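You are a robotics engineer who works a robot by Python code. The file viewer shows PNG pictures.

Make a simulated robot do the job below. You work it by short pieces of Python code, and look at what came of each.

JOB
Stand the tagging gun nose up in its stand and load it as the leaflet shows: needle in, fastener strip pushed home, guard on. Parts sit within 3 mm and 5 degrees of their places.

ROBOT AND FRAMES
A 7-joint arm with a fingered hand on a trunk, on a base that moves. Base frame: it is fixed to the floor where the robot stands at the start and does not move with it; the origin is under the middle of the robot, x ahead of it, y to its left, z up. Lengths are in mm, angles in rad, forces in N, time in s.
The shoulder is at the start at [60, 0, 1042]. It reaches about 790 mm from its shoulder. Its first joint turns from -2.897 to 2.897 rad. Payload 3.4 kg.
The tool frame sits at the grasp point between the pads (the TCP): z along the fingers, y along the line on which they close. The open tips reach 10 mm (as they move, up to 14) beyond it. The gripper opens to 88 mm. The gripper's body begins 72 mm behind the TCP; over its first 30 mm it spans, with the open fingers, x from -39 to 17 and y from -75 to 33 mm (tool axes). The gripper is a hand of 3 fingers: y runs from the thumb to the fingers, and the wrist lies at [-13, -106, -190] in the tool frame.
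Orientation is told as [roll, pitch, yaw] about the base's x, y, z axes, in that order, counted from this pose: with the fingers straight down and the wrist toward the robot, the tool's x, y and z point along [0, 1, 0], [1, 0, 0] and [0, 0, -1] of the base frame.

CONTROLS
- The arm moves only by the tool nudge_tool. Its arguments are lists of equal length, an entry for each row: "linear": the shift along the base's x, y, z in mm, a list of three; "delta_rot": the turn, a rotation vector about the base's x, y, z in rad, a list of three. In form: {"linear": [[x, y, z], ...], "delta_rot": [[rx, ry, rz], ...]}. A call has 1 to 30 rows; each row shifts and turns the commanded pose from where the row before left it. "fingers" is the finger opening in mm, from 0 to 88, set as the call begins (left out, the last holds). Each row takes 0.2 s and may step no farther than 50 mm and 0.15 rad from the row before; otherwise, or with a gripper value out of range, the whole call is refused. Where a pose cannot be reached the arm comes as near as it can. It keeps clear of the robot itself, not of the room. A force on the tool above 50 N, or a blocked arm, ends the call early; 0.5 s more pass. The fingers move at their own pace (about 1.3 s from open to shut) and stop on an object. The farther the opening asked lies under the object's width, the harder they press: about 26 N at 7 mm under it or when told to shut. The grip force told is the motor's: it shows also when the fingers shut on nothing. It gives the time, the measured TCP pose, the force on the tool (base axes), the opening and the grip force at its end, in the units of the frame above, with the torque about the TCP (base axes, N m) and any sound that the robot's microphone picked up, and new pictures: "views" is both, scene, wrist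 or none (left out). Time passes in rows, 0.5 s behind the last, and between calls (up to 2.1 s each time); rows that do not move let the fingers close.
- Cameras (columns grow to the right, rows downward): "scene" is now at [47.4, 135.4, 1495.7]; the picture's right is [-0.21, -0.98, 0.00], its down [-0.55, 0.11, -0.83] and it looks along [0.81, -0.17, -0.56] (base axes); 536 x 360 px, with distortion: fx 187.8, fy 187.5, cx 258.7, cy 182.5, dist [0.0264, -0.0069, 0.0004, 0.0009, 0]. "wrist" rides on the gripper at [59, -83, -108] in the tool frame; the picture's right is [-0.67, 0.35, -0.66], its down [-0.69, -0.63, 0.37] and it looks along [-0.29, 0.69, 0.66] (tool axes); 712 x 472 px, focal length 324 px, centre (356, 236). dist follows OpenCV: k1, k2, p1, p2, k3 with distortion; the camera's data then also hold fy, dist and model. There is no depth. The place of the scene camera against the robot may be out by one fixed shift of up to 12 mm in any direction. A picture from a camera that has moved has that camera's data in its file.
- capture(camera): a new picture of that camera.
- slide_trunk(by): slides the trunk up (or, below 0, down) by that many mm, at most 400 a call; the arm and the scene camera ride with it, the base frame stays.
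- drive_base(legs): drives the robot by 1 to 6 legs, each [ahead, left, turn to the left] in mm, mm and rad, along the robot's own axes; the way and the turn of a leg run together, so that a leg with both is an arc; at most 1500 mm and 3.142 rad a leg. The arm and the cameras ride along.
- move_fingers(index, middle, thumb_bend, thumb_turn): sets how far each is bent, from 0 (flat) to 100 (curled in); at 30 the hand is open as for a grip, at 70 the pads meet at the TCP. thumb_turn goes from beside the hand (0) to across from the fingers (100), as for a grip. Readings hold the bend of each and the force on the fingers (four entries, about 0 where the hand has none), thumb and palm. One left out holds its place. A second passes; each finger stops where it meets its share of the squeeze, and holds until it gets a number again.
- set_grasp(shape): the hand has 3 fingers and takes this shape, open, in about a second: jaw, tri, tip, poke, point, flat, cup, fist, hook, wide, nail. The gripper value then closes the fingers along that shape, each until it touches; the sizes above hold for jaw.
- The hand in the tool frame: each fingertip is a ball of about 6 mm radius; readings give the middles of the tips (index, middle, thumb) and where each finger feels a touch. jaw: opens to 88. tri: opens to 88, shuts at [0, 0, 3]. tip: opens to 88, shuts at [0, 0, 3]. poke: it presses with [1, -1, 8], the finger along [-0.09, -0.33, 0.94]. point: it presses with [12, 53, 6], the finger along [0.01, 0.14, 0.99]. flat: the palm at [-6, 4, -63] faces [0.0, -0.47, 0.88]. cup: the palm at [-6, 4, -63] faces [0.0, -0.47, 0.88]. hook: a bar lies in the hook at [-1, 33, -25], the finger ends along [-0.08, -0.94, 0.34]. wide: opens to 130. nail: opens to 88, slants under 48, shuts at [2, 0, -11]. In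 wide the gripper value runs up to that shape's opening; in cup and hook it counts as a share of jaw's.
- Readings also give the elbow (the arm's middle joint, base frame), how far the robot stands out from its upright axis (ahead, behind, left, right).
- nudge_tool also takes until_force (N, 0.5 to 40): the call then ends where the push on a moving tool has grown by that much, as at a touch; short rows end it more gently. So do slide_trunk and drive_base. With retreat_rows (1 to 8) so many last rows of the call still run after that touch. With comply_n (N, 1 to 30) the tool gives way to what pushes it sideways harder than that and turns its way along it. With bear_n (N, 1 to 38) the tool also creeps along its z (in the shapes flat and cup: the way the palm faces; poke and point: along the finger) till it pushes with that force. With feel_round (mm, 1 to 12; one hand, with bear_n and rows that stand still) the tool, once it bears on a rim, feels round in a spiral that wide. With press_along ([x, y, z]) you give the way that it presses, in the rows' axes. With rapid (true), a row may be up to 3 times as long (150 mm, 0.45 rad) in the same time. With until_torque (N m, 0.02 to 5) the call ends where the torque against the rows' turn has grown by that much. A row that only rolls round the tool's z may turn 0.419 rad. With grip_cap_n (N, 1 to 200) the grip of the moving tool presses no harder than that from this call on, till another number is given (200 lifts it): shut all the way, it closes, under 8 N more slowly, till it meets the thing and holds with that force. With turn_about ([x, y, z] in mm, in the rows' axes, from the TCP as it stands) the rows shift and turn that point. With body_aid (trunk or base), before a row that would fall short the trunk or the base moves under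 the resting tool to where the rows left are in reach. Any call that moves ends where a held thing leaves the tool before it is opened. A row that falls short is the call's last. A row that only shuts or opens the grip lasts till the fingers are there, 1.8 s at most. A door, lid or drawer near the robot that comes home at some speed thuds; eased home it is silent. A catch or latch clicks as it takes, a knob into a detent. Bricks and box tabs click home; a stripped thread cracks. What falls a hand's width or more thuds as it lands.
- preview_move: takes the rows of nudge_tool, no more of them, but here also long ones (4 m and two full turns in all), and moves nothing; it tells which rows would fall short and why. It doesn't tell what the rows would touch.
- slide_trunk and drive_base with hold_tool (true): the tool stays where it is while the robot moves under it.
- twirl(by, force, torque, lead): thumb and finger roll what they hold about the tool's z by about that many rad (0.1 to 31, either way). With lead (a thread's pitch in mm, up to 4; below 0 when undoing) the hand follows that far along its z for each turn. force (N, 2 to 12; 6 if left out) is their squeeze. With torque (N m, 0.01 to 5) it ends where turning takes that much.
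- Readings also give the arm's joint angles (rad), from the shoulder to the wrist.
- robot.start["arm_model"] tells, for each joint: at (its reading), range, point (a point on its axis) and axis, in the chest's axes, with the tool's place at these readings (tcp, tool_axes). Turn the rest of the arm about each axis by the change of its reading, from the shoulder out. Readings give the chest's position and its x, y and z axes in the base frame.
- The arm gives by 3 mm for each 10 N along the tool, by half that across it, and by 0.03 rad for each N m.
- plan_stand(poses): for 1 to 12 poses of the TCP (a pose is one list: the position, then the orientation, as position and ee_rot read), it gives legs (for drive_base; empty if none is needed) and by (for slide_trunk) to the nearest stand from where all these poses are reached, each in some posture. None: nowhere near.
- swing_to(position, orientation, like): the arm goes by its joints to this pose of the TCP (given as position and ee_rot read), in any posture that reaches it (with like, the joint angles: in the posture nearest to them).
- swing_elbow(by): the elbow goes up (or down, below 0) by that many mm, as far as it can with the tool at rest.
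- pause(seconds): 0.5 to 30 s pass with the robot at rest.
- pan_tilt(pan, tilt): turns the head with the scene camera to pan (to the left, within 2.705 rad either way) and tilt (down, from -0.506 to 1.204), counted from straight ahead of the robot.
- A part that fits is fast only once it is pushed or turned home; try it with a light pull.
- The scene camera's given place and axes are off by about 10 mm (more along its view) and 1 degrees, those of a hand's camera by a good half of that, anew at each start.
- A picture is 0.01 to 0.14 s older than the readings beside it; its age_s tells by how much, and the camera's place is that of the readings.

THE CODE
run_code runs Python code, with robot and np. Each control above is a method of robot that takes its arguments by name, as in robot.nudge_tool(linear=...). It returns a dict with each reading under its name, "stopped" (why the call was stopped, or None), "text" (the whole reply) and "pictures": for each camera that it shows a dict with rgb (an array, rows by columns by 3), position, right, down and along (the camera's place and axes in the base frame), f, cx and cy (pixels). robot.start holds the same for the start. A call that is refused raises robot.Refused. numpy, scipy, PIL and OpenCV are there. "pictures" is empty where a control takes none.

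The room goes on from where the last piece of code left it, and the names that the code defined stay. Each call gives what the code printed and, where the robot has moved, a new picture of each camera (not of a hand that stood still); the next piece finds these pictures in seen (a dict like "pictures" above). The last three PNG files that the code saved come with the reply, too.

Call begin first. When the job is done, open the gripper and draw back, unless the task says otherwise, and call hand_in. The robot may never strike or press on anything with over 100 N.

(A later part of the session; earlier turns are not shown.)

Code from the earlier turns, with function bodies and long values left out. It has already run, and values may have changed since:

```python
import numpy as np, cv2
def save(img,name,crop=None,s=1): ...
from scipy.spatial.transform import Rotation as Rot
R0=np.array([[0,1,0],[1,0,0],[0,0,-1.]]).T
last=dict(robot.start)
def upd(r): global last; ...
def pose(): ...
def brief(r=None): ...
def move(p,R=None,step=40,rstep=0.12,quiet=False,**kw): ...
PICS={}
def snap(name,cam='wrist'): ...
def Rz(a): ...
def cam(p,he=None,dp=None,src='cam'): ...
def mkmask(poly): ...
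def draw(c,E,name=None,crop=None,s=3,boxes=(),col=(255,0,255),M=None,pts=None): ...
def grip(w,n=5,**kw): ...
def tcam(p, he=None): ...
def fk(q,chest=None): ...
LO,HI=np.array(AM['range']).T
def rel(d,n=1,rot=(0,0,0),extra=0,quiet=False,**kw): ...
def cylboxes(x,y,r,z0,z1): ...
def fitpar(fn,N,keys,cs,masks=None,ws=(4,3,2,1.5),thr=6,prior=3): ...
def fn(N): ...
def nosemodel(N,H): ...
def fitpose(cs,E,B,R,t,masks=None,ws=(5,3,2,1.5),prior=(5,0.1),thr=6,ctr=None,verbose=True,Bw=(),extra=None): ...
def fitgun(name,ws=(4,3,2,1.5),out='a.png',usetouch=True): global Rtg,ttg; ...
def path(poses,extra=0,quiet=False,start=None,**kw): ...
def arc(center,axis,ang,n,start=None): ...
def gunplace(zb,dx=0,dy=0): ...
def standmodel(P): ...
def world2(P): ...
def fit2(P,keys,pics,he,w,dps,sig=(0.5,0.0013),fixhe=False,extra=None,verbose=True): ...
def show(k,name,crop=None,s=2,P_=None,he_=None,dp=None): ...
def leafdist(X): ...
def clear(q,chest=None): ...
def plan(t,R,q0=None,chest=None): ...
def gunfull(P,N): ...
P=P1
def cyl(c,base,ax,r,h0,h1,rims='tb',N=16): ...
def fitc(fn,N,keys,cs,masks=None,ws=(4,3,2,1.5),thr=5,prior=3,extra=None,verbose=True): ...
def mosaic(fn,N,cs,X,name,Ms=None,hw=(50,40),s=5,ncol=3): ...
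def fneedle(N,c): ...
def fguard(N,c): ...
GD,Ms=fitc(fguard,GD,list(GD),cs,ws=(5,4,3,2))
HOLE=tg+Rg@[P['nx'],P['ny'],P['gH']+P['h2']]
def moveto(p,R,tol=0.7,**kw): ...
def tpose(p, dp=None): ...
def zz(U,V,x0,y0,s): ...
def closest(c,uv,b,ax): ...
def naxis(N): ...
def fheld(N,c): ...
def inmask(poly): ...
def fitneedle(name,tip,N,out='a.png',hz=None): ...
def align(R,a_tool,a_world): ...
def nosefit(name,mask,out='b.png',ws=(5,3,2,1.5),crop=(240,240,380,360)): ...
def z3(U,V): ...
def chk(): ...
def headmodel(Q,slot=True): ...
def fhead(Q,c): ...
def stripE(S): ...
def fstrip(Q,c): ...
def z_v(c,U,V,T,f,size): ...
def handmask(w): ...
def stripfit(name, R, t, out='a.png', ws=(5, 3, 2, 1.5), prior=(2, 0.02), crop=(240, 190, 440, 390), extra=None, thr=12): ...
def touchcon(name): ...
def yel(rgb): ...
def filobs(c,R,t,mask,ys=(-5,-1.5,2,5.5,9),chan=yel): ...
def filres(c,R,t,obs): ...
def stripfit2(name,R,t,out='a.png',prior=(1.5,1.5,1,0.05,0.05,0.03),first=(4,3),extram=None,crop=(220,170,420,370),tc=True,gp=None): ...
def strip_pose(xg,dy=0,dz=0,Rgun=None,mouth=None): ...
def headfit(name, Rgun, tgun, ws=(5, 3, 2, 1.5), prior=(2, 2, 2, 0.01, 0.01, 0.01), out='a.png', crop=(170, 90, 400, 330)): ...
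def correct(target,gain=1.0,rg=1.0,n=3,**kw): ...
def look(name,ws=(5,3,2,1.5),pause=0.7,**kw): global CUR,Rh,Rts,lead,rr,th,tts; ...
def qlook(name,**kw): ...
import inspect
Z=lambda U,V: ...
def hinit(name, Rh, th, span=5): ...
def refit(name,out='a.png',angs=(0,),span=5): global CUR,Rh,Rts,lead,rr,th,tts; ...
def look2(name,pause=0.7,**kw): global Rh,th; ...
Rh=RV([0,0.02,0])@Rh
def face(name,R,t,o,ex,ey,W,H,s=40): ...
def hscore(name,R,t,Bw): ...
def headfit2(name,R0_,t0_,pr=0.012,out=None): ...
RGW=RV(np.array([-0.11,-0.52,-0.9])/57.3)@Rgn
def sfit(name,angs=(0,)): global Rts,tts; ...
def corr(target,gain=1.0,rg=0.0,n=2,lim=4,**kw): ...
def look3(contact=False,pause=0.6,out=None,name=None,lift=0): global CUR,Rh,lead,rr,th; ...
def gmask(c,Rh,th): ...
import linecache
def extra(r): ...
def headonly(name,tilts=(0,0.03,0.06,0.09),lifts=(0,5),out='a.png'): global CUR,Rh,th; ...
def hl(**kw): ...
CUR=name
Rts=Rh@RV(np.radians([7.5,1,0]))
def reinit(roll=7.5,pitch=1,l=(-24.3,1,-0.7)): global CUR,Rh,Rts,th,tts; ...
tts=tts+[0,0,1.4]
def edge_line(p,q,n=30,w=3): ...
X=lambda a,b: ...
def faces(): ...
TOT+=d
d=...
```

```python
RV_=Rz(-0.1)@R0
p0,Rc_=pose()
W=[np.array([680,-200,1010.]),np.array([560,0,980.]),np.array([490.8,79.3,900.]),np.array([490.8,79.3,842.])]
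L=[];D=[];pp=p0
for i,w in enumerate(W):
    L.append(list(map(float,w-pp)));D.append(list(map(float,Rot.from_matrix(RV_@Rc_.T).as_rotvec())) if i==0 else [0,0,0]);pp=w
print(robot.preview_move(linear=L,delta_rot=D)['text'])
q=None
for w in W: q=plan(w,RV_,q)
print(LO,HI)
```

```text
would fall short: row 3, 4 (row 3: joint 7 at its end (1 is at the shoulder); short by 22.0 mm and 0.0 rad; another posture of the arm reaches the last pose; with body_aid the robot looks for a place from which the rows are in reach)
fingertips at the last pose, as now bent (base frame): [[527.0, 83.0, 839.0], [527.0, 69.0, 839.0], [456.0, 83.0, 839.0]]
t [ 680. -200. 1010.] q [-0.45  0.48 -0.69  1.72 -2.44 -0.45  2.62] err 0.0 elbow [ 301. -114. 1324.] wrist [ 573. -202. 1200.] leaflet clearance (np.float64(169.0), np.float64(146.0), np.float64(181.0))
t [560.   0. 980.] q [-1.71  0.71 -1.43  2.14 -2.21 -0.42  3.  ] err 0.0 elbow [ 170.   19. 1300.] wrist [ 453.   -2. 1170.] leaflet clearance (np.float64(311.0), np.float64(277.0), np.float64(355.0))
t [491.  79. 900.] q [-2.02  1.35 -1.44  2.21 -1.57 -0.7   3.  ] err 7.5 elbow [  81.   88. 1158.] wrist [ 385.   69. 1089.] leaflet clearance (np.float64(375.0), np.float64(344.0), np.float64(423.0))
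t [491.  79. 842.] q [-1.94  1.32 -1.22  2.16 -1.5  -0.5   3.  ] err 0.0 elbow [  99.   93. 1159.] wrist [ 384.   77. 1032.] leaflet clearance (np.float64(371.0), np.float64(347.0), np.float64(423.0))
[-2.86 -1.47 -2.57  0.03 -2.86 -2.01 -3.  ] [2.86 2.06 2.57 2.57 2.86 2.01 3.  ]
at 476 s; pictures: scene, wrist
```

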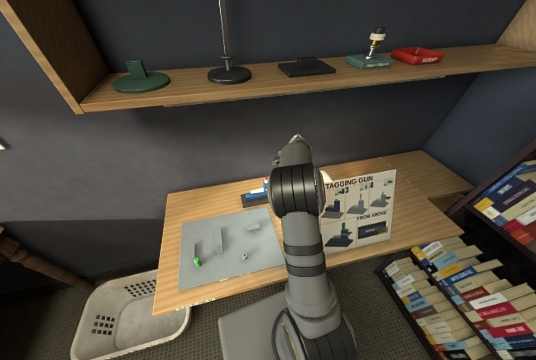

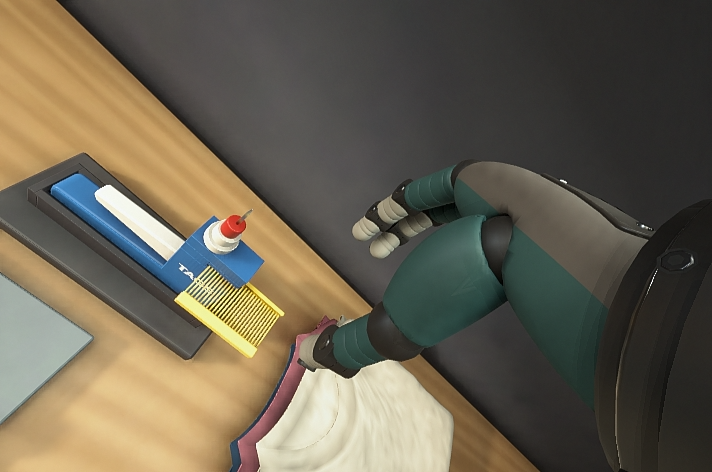

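```python
p0,Rc_=pose()
WY=[([680,-200,1010.],0.0),([570,-20,980.],0.5),([490.8,79.3,905.],0.8),([490.8,79.3,842.],0.8)]
def prevw(WY):
    pp,Rp=pose();L=[];D=[];q=None
    for w,y in WY:
        w=np.array(w,float);R=Rz(y)@R0 if np.isscalar(y) else y
        L.append(list(map(float,w-pp)));D.append(list(map(float,Rot.from_matrix(R@Rp.T).as_rotvec())));pp,Rp=w,R;q=plan(w,R,q)
    print(robot.preview_move(linear=L,delta_rot=D)['text'])
prevw(WY)
```

```text
t [ 680. -200. 1010.] q [-0.33  0.46 -0.57  1.71 -2.41 -0.47  2.47] err 0.0 elbow [ 301. -128. 1326.] wrist [ 574. -213. 1200.] leaflet clearance (np.float64(164.0), np.float64(144.0), np.float64(171.0))
t [570. -20. 980.] q [-0.49  0.19 -0.28  2.14 -2.3  -0.28  2.12] err 0.0 elbow [ 236. -127. 1356.] wrist [ 483.  -82. 1170.] leaflet clearance (np.float64(233.0), np.float64(229.0), np.float64(283.0))
t [491.  79. 905.] q [-0.9   0.35 -0.4   2.27 -1.23 -0.29  1.08] err 0.0 elbow [ 245.  -73. 1340.] wrist [ 426.   -6. 1095.] leaflet clearance (np.float64(295.0), np.float64(295.0), np.float64(351.0))
t [491.  79. 842.] q [-1.01  0.62 -0.5   2.24 -0.84 -0.47  0.79] err 0.0 elbow [ 268.  -18. 1301.] wrist [ 426.   -6. 1032.] leaflet clearance (np.float64(283.0), np.float64(283.0), np.float64(341.0))
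every row is in reach
fingertips at the last pose, as now bent (base frame): [[511.0, 109.0, 839.0], [522.0, 100.0, 839.0], [467.0, 53.0, 839.0]]
at 476 s; pictures: scene, wrist
```

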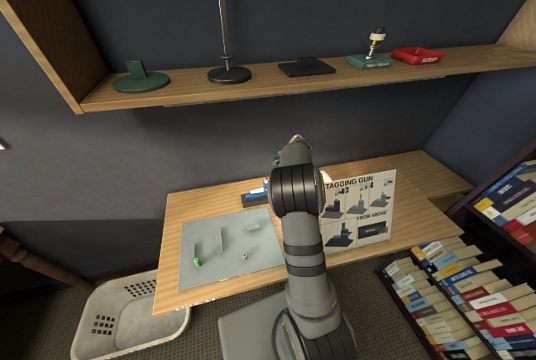

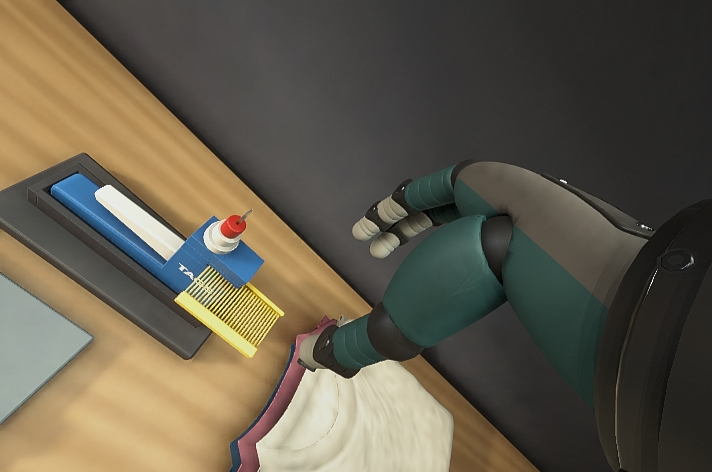

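```python
move(np.array([717.7,-281.4,1005.]),RV_,step=20,rstep=0.06,until_force=6);upd(robot.pause(seconds=0.6));snap('h1');chk()
for w,y in WY[:3]:
    r=move(np.array(w,float),Rz(y)@R0,step=25,rstep=0.06);chk()
    if r['stopped']: break
upd(robot.pause(seconds=0.6));p=snap('h2')
save(PICS['h1']['rgb'],'a.png',(180,160,420,400),4)
```

```text
t 479.3 pos [720.4, -282.7, 1003.7] rot [-0.003, -0.005, -0.102] F [0.2, 0.7, -0.3] M [0.0, 0.01, -0.01] w 61.4 g 0.1 stop None
q [-0.14, 0.675, -0.583, 1.433, -2.313, -0.583, 2.436] elbow [346.3, -150.7, 1291.9] clear (np.float64(155.0), np.float64(150.0), np.float64(149.0))
t 481.2 pos [678.9, -201.2, 1011.9] rot [0.005, 0.002, 0.001] F [0.4, -0.2, 0.0] M [0.0, 0.03, 0.0] w 61.4 g 0.1 stop None
q [-0.363, 0.471, -0.613, 1.71, -2.37, -0.49, 2.44] elbow [301.9, -126.2, 1325.3] clear (np.float64(165.0), np.float64(144.0), np.float64(172.0))
t 483.6 pos [568.9, -19.1, 979.1] rot [-0.003, 0.0, 0.499] F [0.3, -0.1, -0.3] M [-0.03, 0.06, 0.01] w 61.4 g 0.0 stop None
q [-0.574, 0.195, -0.36, 2.14, -2.255, -0.284, 2.089] elbow [235.6, -124.9, 1357.7] clear (np.float64(234.0), np.float64(230.0), np.float64(284.0))
t 485.5 pos [491.5, 82.5, 907.2] rot [-0.001, 0.003, 0.8] F [-0.3, 0.4, 0.3] M [-0.03, -0.01, 0.01] w 61.4 g 0.1 stop None
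q [-0.456, 0.323, 0.073, 2.262, -1.152, -0.159, 0.909] elbow [260.8, -102.5, 1343.0] clear (np.float64(299.0), np.float64(299.0), np.float64(354.0))
at 486 s; pictures: scene, wrist, a.png
```

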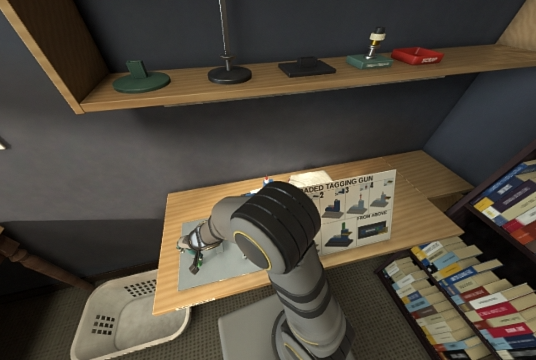

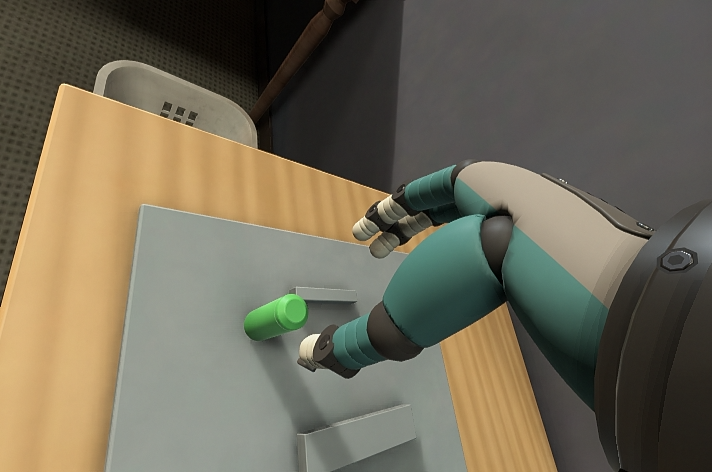

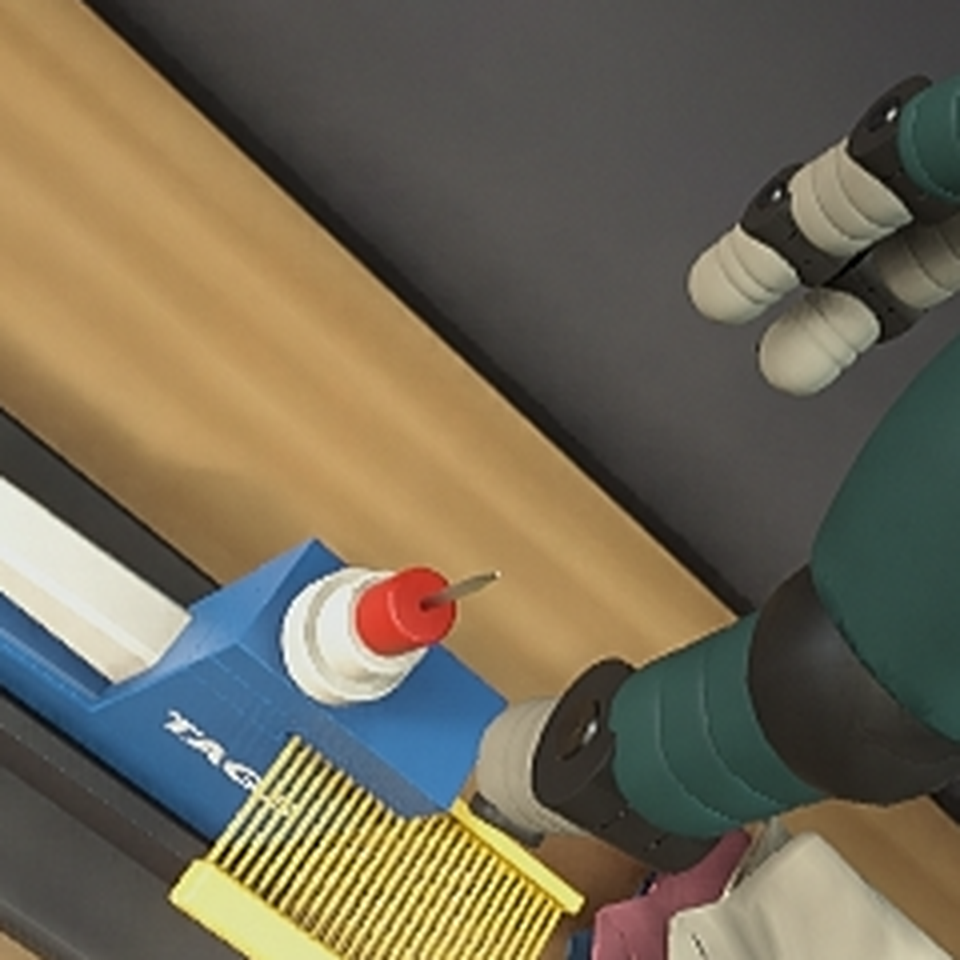

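```python
def gfit(name,N=None,keys=('x','y'),out='a.png',crop=(230,220,400,380),ws=(6,4,3,2,1.5)):
    p=PICS[name];c=cam(p);m=handmask(p['read']['fingertips'])
    N,Ms=fitc(fguard,N or GD,list(keys),[c],[m],ws=ws,prior=4,thr=8)
    if out: draw(c,fguard(N,c)[0],out,crop,6,[],M=Ms[0])
    a,R=tpose(p);print('guard in tool',(np.array([N['x'],N['y'],a[2]-3])-a)@R,'tool',a,p['tp'])
    return N,(np.array([N['x'],N['y'],a[2]-3])-a)@R,a
N,gt_,a=gfit('h2')
d=pose()[1]@(gt_-[0,0.8,gt_[2]]);d[2]=872-a[2]
rel(d,n=6,fingers=46,until_force=3);upd(robot.pause(seconds=0.6));snap('h3')
N,gt_,a=gfit('h3',out='b.png')
```

```text
n 86 mad 0.25 {'x': (490.36, 0.181), 'y': (80.394, 0.084)}
guard in tool [-1.11 -1.73  3.  ] tool [490.77  82.42 906.85] [491.4  82.5 907.1]
t 488.0 pos [492.0, 76.3, 871.1] rot [-0.001, 0.002, 0.8] F [0.1, -0.1, -1.1] M [0.01, 0.03, -0.01] w 47.7 g 0.2 stop None
n 99 mad 0.22 {'x': (489.005, 0.156), 'y': (79.993, 0.075)}
guard in tool [2.32 1.39 2.99] tool [489.71  77.39 869.69] [491.8  76.4 871. ]
at 489 s; pictures: scene, wrist, a.png, b.png
```

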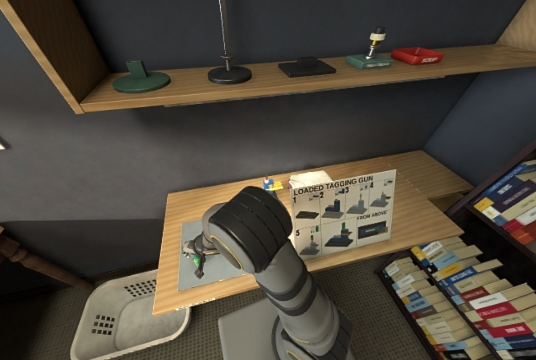

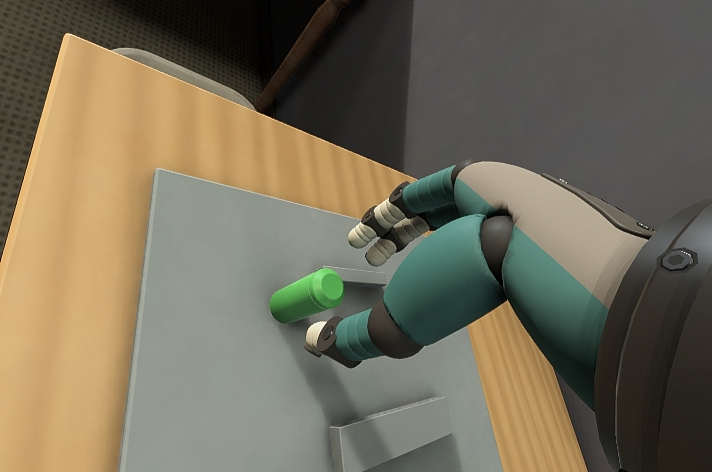

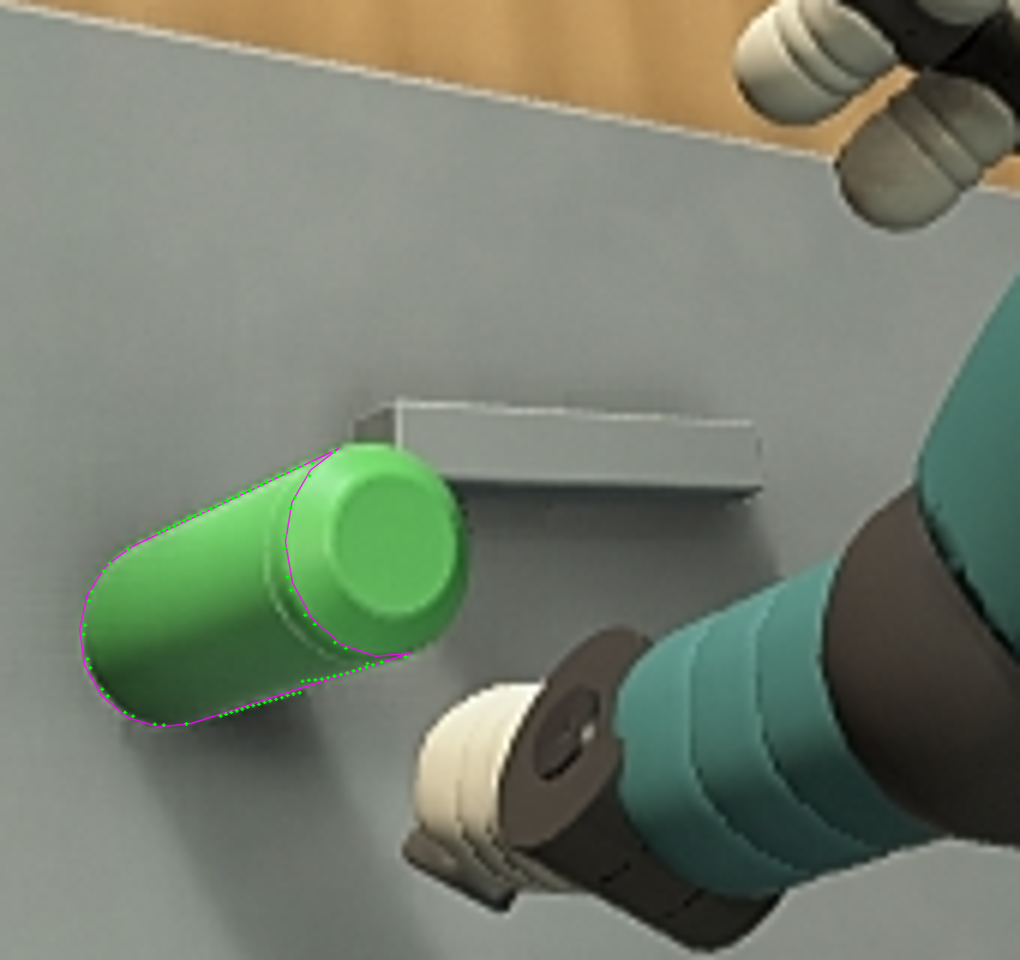

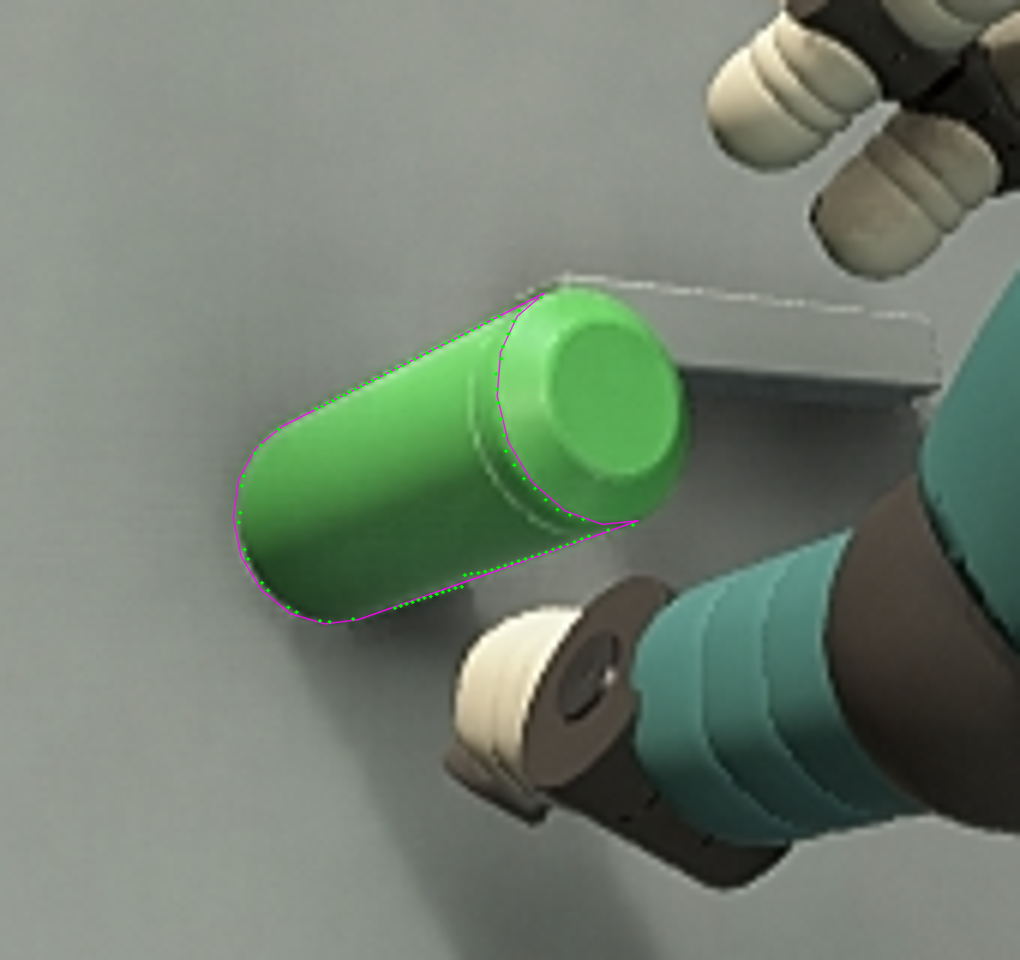

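```python
d=pose()[1]@np.array([1.9,0.9,0]);d[2]=845.5-870.4
rel(d,n=7,fingers=40,until_force=2);upd(robot.pause(seconds=0.6));snap('h4')
N,gt_,a=gfit('h4',out='a.png',crop=(260,200,430,360));print(last['fingertips'],fk(np.array(last['joint angles']))[0])
```

```text
t 490.4 pos [491.3, 79.3, 847.0] rot [-0.001, 0.002, 0.8] F [0.5, 0.0, 0.9] M [-0.05, -0.03, -0.01] w 39.7 g 0.1 stop None
n 65 mad 0.07 {'x': (490.187, 0.152), 'y': (79.792, 0.085)}
guard in tool [-0.44  1.68  3.  ] tool [488.7   78.91 846.35] [491.1  79.3 846.8]
[[7.1, 26.6, 3.4], [-8.0, 25.8, 2.3], [0.1, -26.0, 3.0]] [490.72  79.66 846.93]
at 491 s; pictures: scene, wrist, a.png
```

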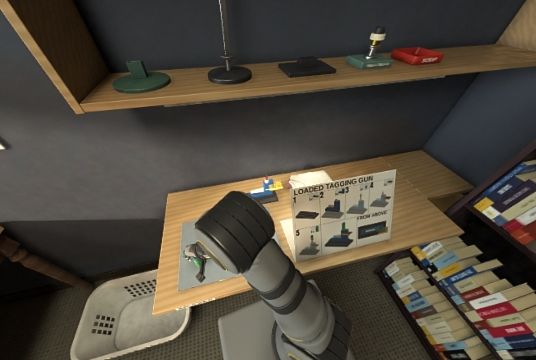

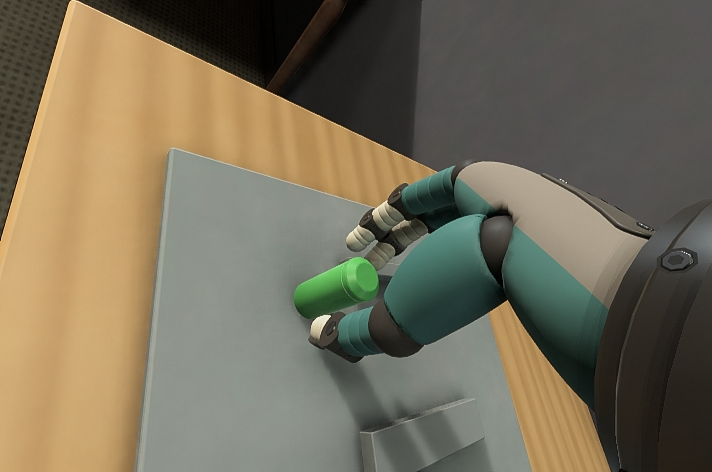

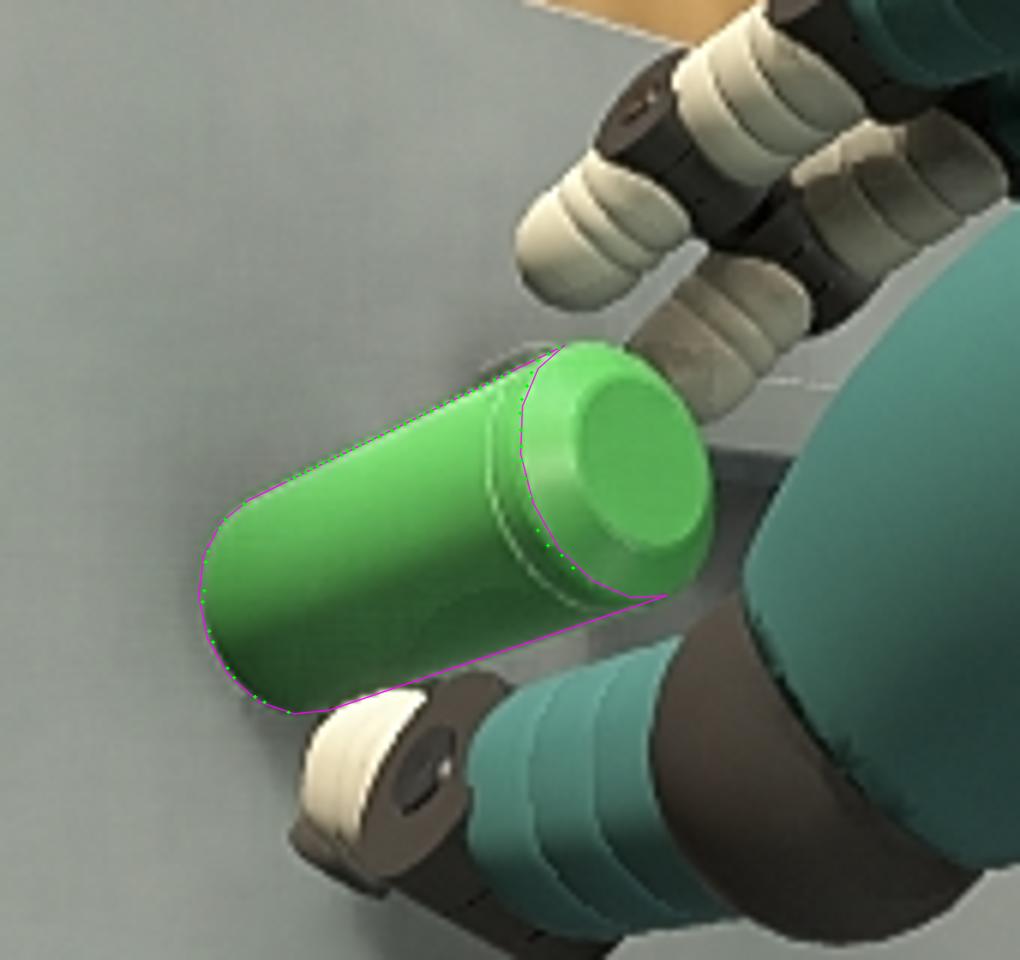

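```python
d=pose()[1]@np.array([-0.3,0.7,0]);d[2]=-1.5
rel(d,n=2,quiet=True);upd(robot.pause(seconds=0.5));snap('h5');N,gt_,a=gfit('h5',out=None)
grip(28,3);grip(6,10,grip_cap_n=6);brief();print(last['finger forces'],last['touch'],last['fingertips'])
upd(robot.pause(seconds=0.5));snap('h6');N,gt_,a=gfit('h6',out='a.png',crop=(260,200,430,360))
```

```text
n 65 mad 0.08 {'x': (490.213, 0.161), 'y': (79.681, 0.087)}
guard in tool [-0.13  0.55  3.  ] tool [489.74  79.38 844.6 ] [490.5  79.7 844.9]
t 496.4 pos [491.2, 78.5, 845.5] rot [-0.001, 0.002, 0.8] F [-0.5, 0.9, 0.9] M [0.01, -0.02, -0.04] w 13.8 g 5.7 stop None
[3.5, 2.7, 0.0, 0.0, 5.3, 0.1] [[5.2, 9.1, 4.4], [-3.1, 9.6, 3.2], [-0.2, -10.3, 2.3]] [[6.6, 12.3, 5.1], [-7.4, 12.0, 3.4], [-0.3, -15.3, 2.2]]
n 37 mad 0.12 {'x': (490.159, 0.173), 'y': (78.632, 0.101)}
guard in tool [-0.27 -0.1   3.  ] tool [490.04  78.9  844.21] [491.2  78.5 845.5]
at 497 s; pictures: scene, wrist, a.png
```

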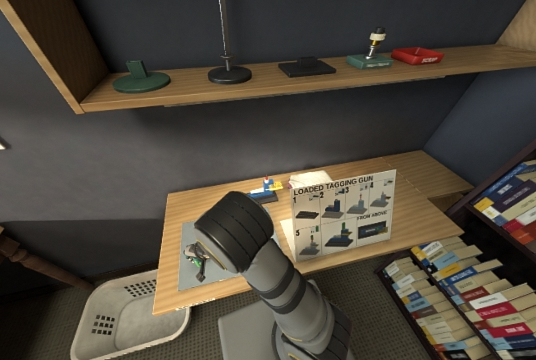

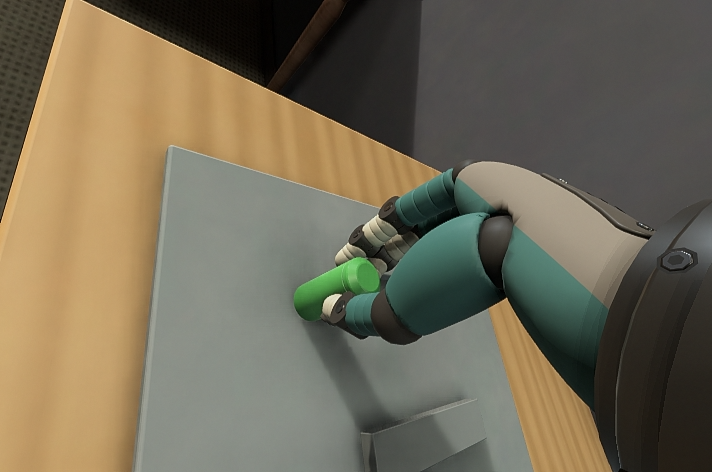

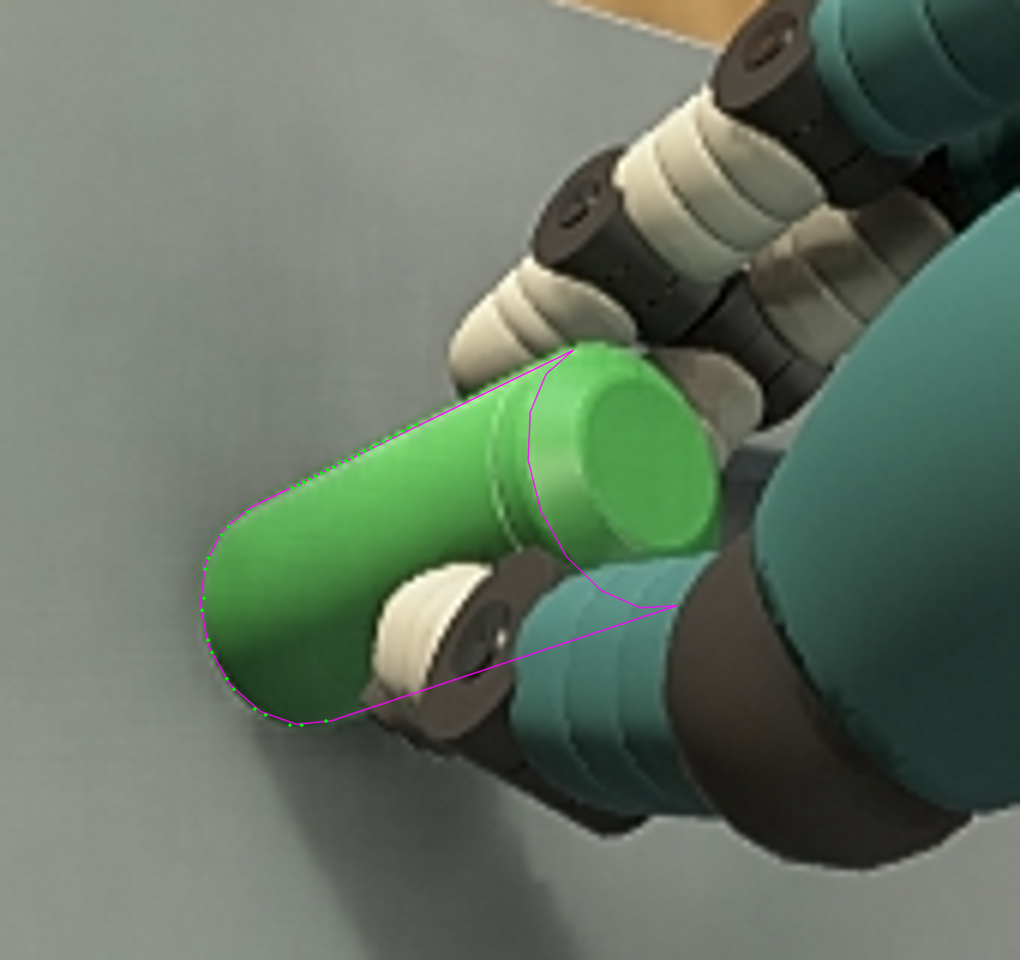

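```python
def circ(o,ax,r,n=20):
    ax=np.array(ax,float);ax/=np.linalg.norm(ax);e1=np.cross(ax,[0,1,0]);e1/=np.linalg.norm(e1);e2=np.cross(ax,e1)
    t=np.linspace(0,2*np.pi,n+1);X=o+r*(np.cos(t)[:,None]*e1+np.sin(t)[:,None]*e2);return np.stack([X[:-1],X[1:]],1)
def fg2(N,c):
    up=-np.array([N['ax'],N['ay'],1.]);up/=np.linalg.norm(up);g=np.array([N['gx'],N['gy'],3.]);b=g-up*N['Lb']
    return np.concatenate([cyl(c,b,up,N['r'],0,N['Lc'],'b',N=20),circ(b+up*N['Lt'],up,N['rt'])]),[]
def gbot(N):
    up=-np.array([N['ax'],N['ay'],1.]);up/=np.linalg.norm(up);return np.array([N['gx'],N['gy'],3.])-up*N['Lb'],up
G0=dict(gx=-0.13,gy=0.55,ax=0.0,ay=0.0,Lb=844.7-3-P['mz'],r=10.48,Lc=46.0,Lt=49.5,rt=6.7)
Rt=PICS['h5']['tR'];v=Rt.T@[0,0,-1];G0['ax'],G0['ay']=v[0]/v[2],v[1]/v[2]
c=tcam(PICS['h5']);m=mkmask([(308,315),(330,312),(345,310),(375,295),(382,280),(400,250),(712,250),(712,472),(300,472)])
G1,Ms=fitc(fg2,G0,['gx','gy','r','Lt','rt'],[c],[m],ws=(3,2,1.5),thr=4,prior=2)
draw(c,fg2(G1,c)[0],'a.png',(280,230,400,340),9,[],M=Ms[0])
grip(6,3,grip_cap_n=9)
rel([0,0,12],n=4,quiet=True);rel([0,0,60],n=4,extra=1);snap('h7');print(last['finger forces'],last['touch'])
save(PICS['h7']['rgb'],'b.png',(280,230,400,340),9)
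```

```text
n 109 mad 0.08 {'gx': (-0.421, 0.118), 'gy': (0.999, 0.162), 'r': (10.513, 0.07), 'Lt': (48.063, 0.226), 'rt': (6.912, 0.098)}
t 500.5 pos [491.2, 80.2, 916.5] rot [0.004, 0.006, 0.798] F [-0.2, 0.7, 0.7] M [0.01, 0.0, -0.02] w 14.3 g 8.7 stop None
[4.2, 3.6, 0.1, 0.1, 7.8, 0.0] [[6.0, 7.7, 2.8], [-5.2, 9.6, 2.7], [0.7, -10.0, 2.5]]
at 501 s; pictures: scene, wrist, a.png, b.png
```

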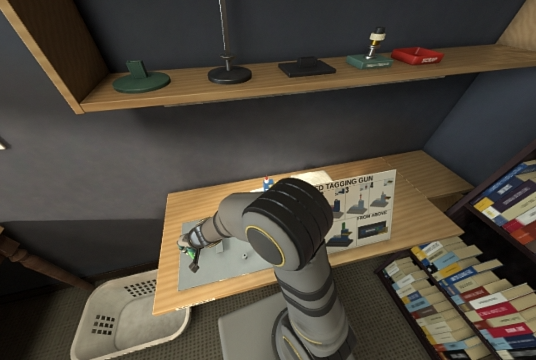

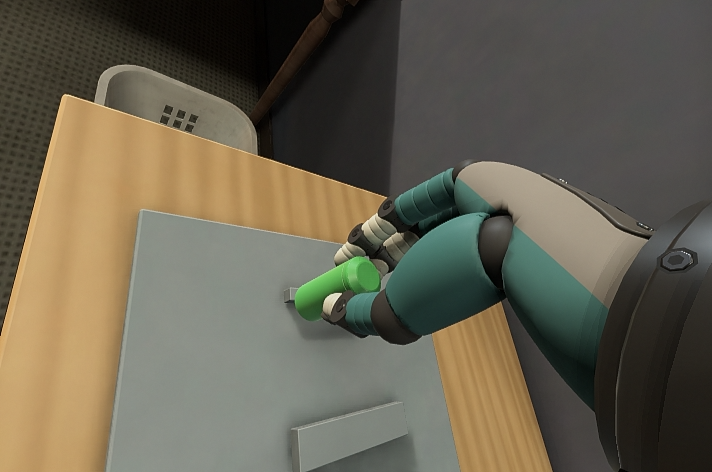

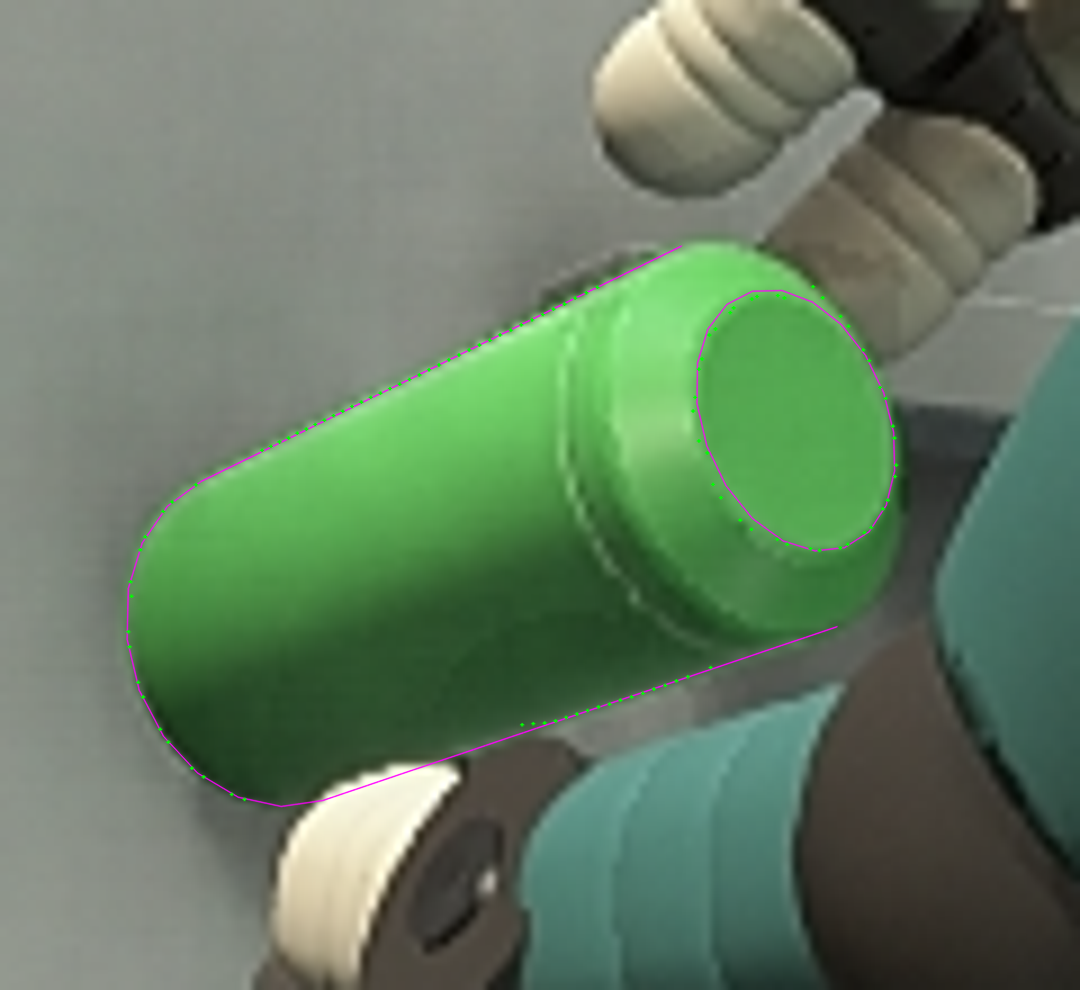

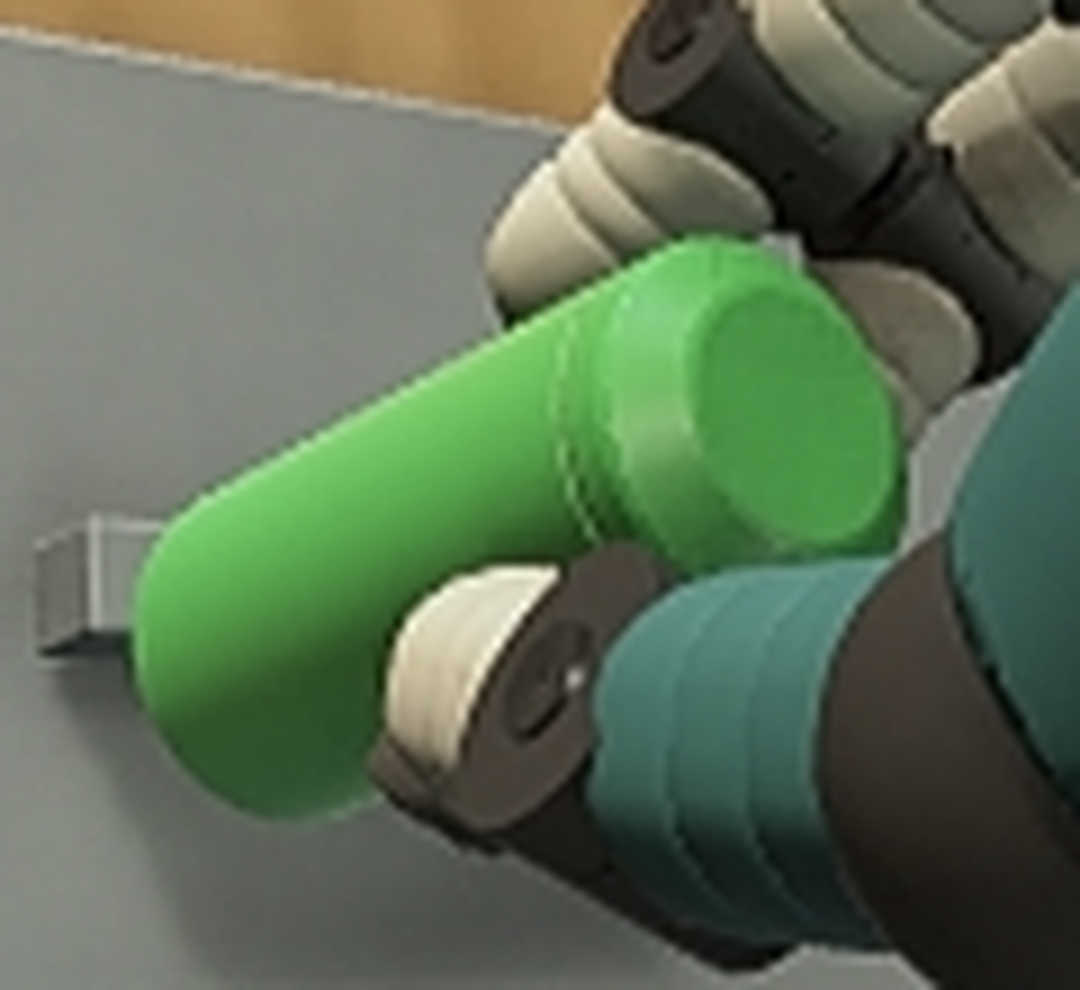

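```python
GM=mkmask([(319,312),(321,300),(328,291),(342,290),(350,288),(356,291),(378,289),(379,278),(377,268),(368,256),(358,253),(350,258),(336,268),(331,262),(333,250),(350,225),(712,150),(712,472),(310,472),(318,325)])
def gtool(name,N,out=None,free=('gx','gy','ax','ay','Lb'),m=None):
    c=tcam(PICS[name]);m=GM if m is None else GM&m
    ex=lambda Q:[(Q['gx']-GREF['gx'])/0.35,(Q['gy']-GREF['gy'])/0.6,(Q['Lb']-GREF['Lb'])/0.5]
    N,Ms=fitc(fg2,N,list(free),[c],[m],ws=(3,2,1.5),thr=4,prior=dict(gx=2,gy=2,ax=0.08,ay=0.08,Lb=2),extra=ex,verbose=False)
    if out: draw(c,fg2(N,c)[0],out,(280,230,400,340),9,[],M=Ms[0])
    b,up=gbot(N);print(name,'n',len(Ms[0]),'grip %.2f %.2f Lb %.2f'%(N['gx'],N['gy'],N['Lb']),'tilt deg %.2f %.2f'%(N['ax']*57.3,N['ay']*57.3),'bottom',b)
    return N
GREF=dict(G1);GREF['gx']=-0.3;GREF['gy']=0.3
GN=gtool('h6',G1);GN=gtool('h7',GN,'a.png')
WY=[([570,-20,990.],0.5),([680,-200,1022.],0.0),([716.5,-281.4,1016.],-0.1)]
prevw(WY)
for w,y in WY:
    r=move(np.array(w,float),Rz(y)@R0,step=25,rstep=0.06);chk()
    if r['stopped']: break
upd(robot.pause(seconds=0.8));snap('h8');GN=gtool('h8',GN,'b.png');save(PICS['h8']['rgb'],'c.png',(200,230,400,410),5.5)
```

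```text
h6 n 79 grip -0.30 0.19 Lb 34.93 tilt deg -0.33 0.03 bottom [-0.5   0.21 37.93]
h7 n 81 grip -0.20 0.51 Lb 34.76 tilt deg -1.39 -0.04 bottom [-1.04  0.49 37.75]
t [570. -20. 990.] q [-0.54  0.16 -0.32  2.13 -2.36 -0.3   2.19] err 0.0 elbow [ 231. -128. 1359.] wrist [ 483.  -82. 1180.] leaflet clearance (np.float64(238.0), np.float64(232.0), np.float64(284.0))
t [ 680. -200. 1022.] q [-0.35  0.45 -0.6   1.7  -2.44 -0.5   2.5 ] err 0.0 elbow [ 298. -127. 1330.] wrist [ 574. -213. 1212.] leaflet clearance (np.float64(174.0), np.float64(150.0), np.float64(176.0))
t [ 716. -281. 1016.] q [-0.13  0.64 -0.57  1.43 -2.36 -0.6   2.47] err 0.0 elbow [ 342. -152. 1298.] wrist [ 610. -283. 1206.] leaflet clearance (np.float64(165.0), np.float64(156.0), np.float64(150.0))
every row is in reach
fingertips at the last pose, as now bent (base frame): [[730.0, -276.0, 1013.0], [728.0, -292.0, 1014.0], [703.0, -282.0, 1014.0]]
t 502.4 pos [572.4, -21.7, 989.7] rot [0.001, -0.006, 0.503] F [-0.9, -0.6, -0.5] M [0.02, 0.01, 0.03] w 14.2 g 9.3 stop None
q [-0.401, 0.162, -0.19, 2.133, -2.374, -0.295, 2.18] elbow [230.6, -134.5, 1355.4] clear (np.float64(235.0), np.float64(230.0), np.float64(282.0))
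t 504.7 pos [677.0, -199.3, 1022.0] rot [-0.002, 0.003, 0.004] F [0.5, 0.0, 0.6] M [-0.01, -0.02, 0.03] w 13.8 g 8.4 stop None
q [-0.342, 0.438, -0.579, 1.705, -2.457, -0.497, 2.503] elbow [293.8, -126.4, 1329.4] clear (np.float64(175.0), np.float64(151.0), np.float64(176.0))
t 506.1 pos [717.5, -280.9, 1013.8] rot [-0.004, -0.002, -0.104] F [-0.5, 0.1, -0.3] M [0.0, 0.02, 0.01] w 13.8 g 9.2 stop None
q [-0.143, 0.656, -0.59, 1.426, -2.347, -0.604, 2.468] elbow [341.9, -151.6, 1297.7] clear (np.float64(165.0), np.float64(157.0), np.float64(152.0))
h8 n 74 grip -0.67 0.60 Lb 34.57 tilt deg -1.45 -1.30 bottom [-1.54 -0.19 37.55]
at 507 s; pictures: scene, wrist, a.png, b.png, c.png
```

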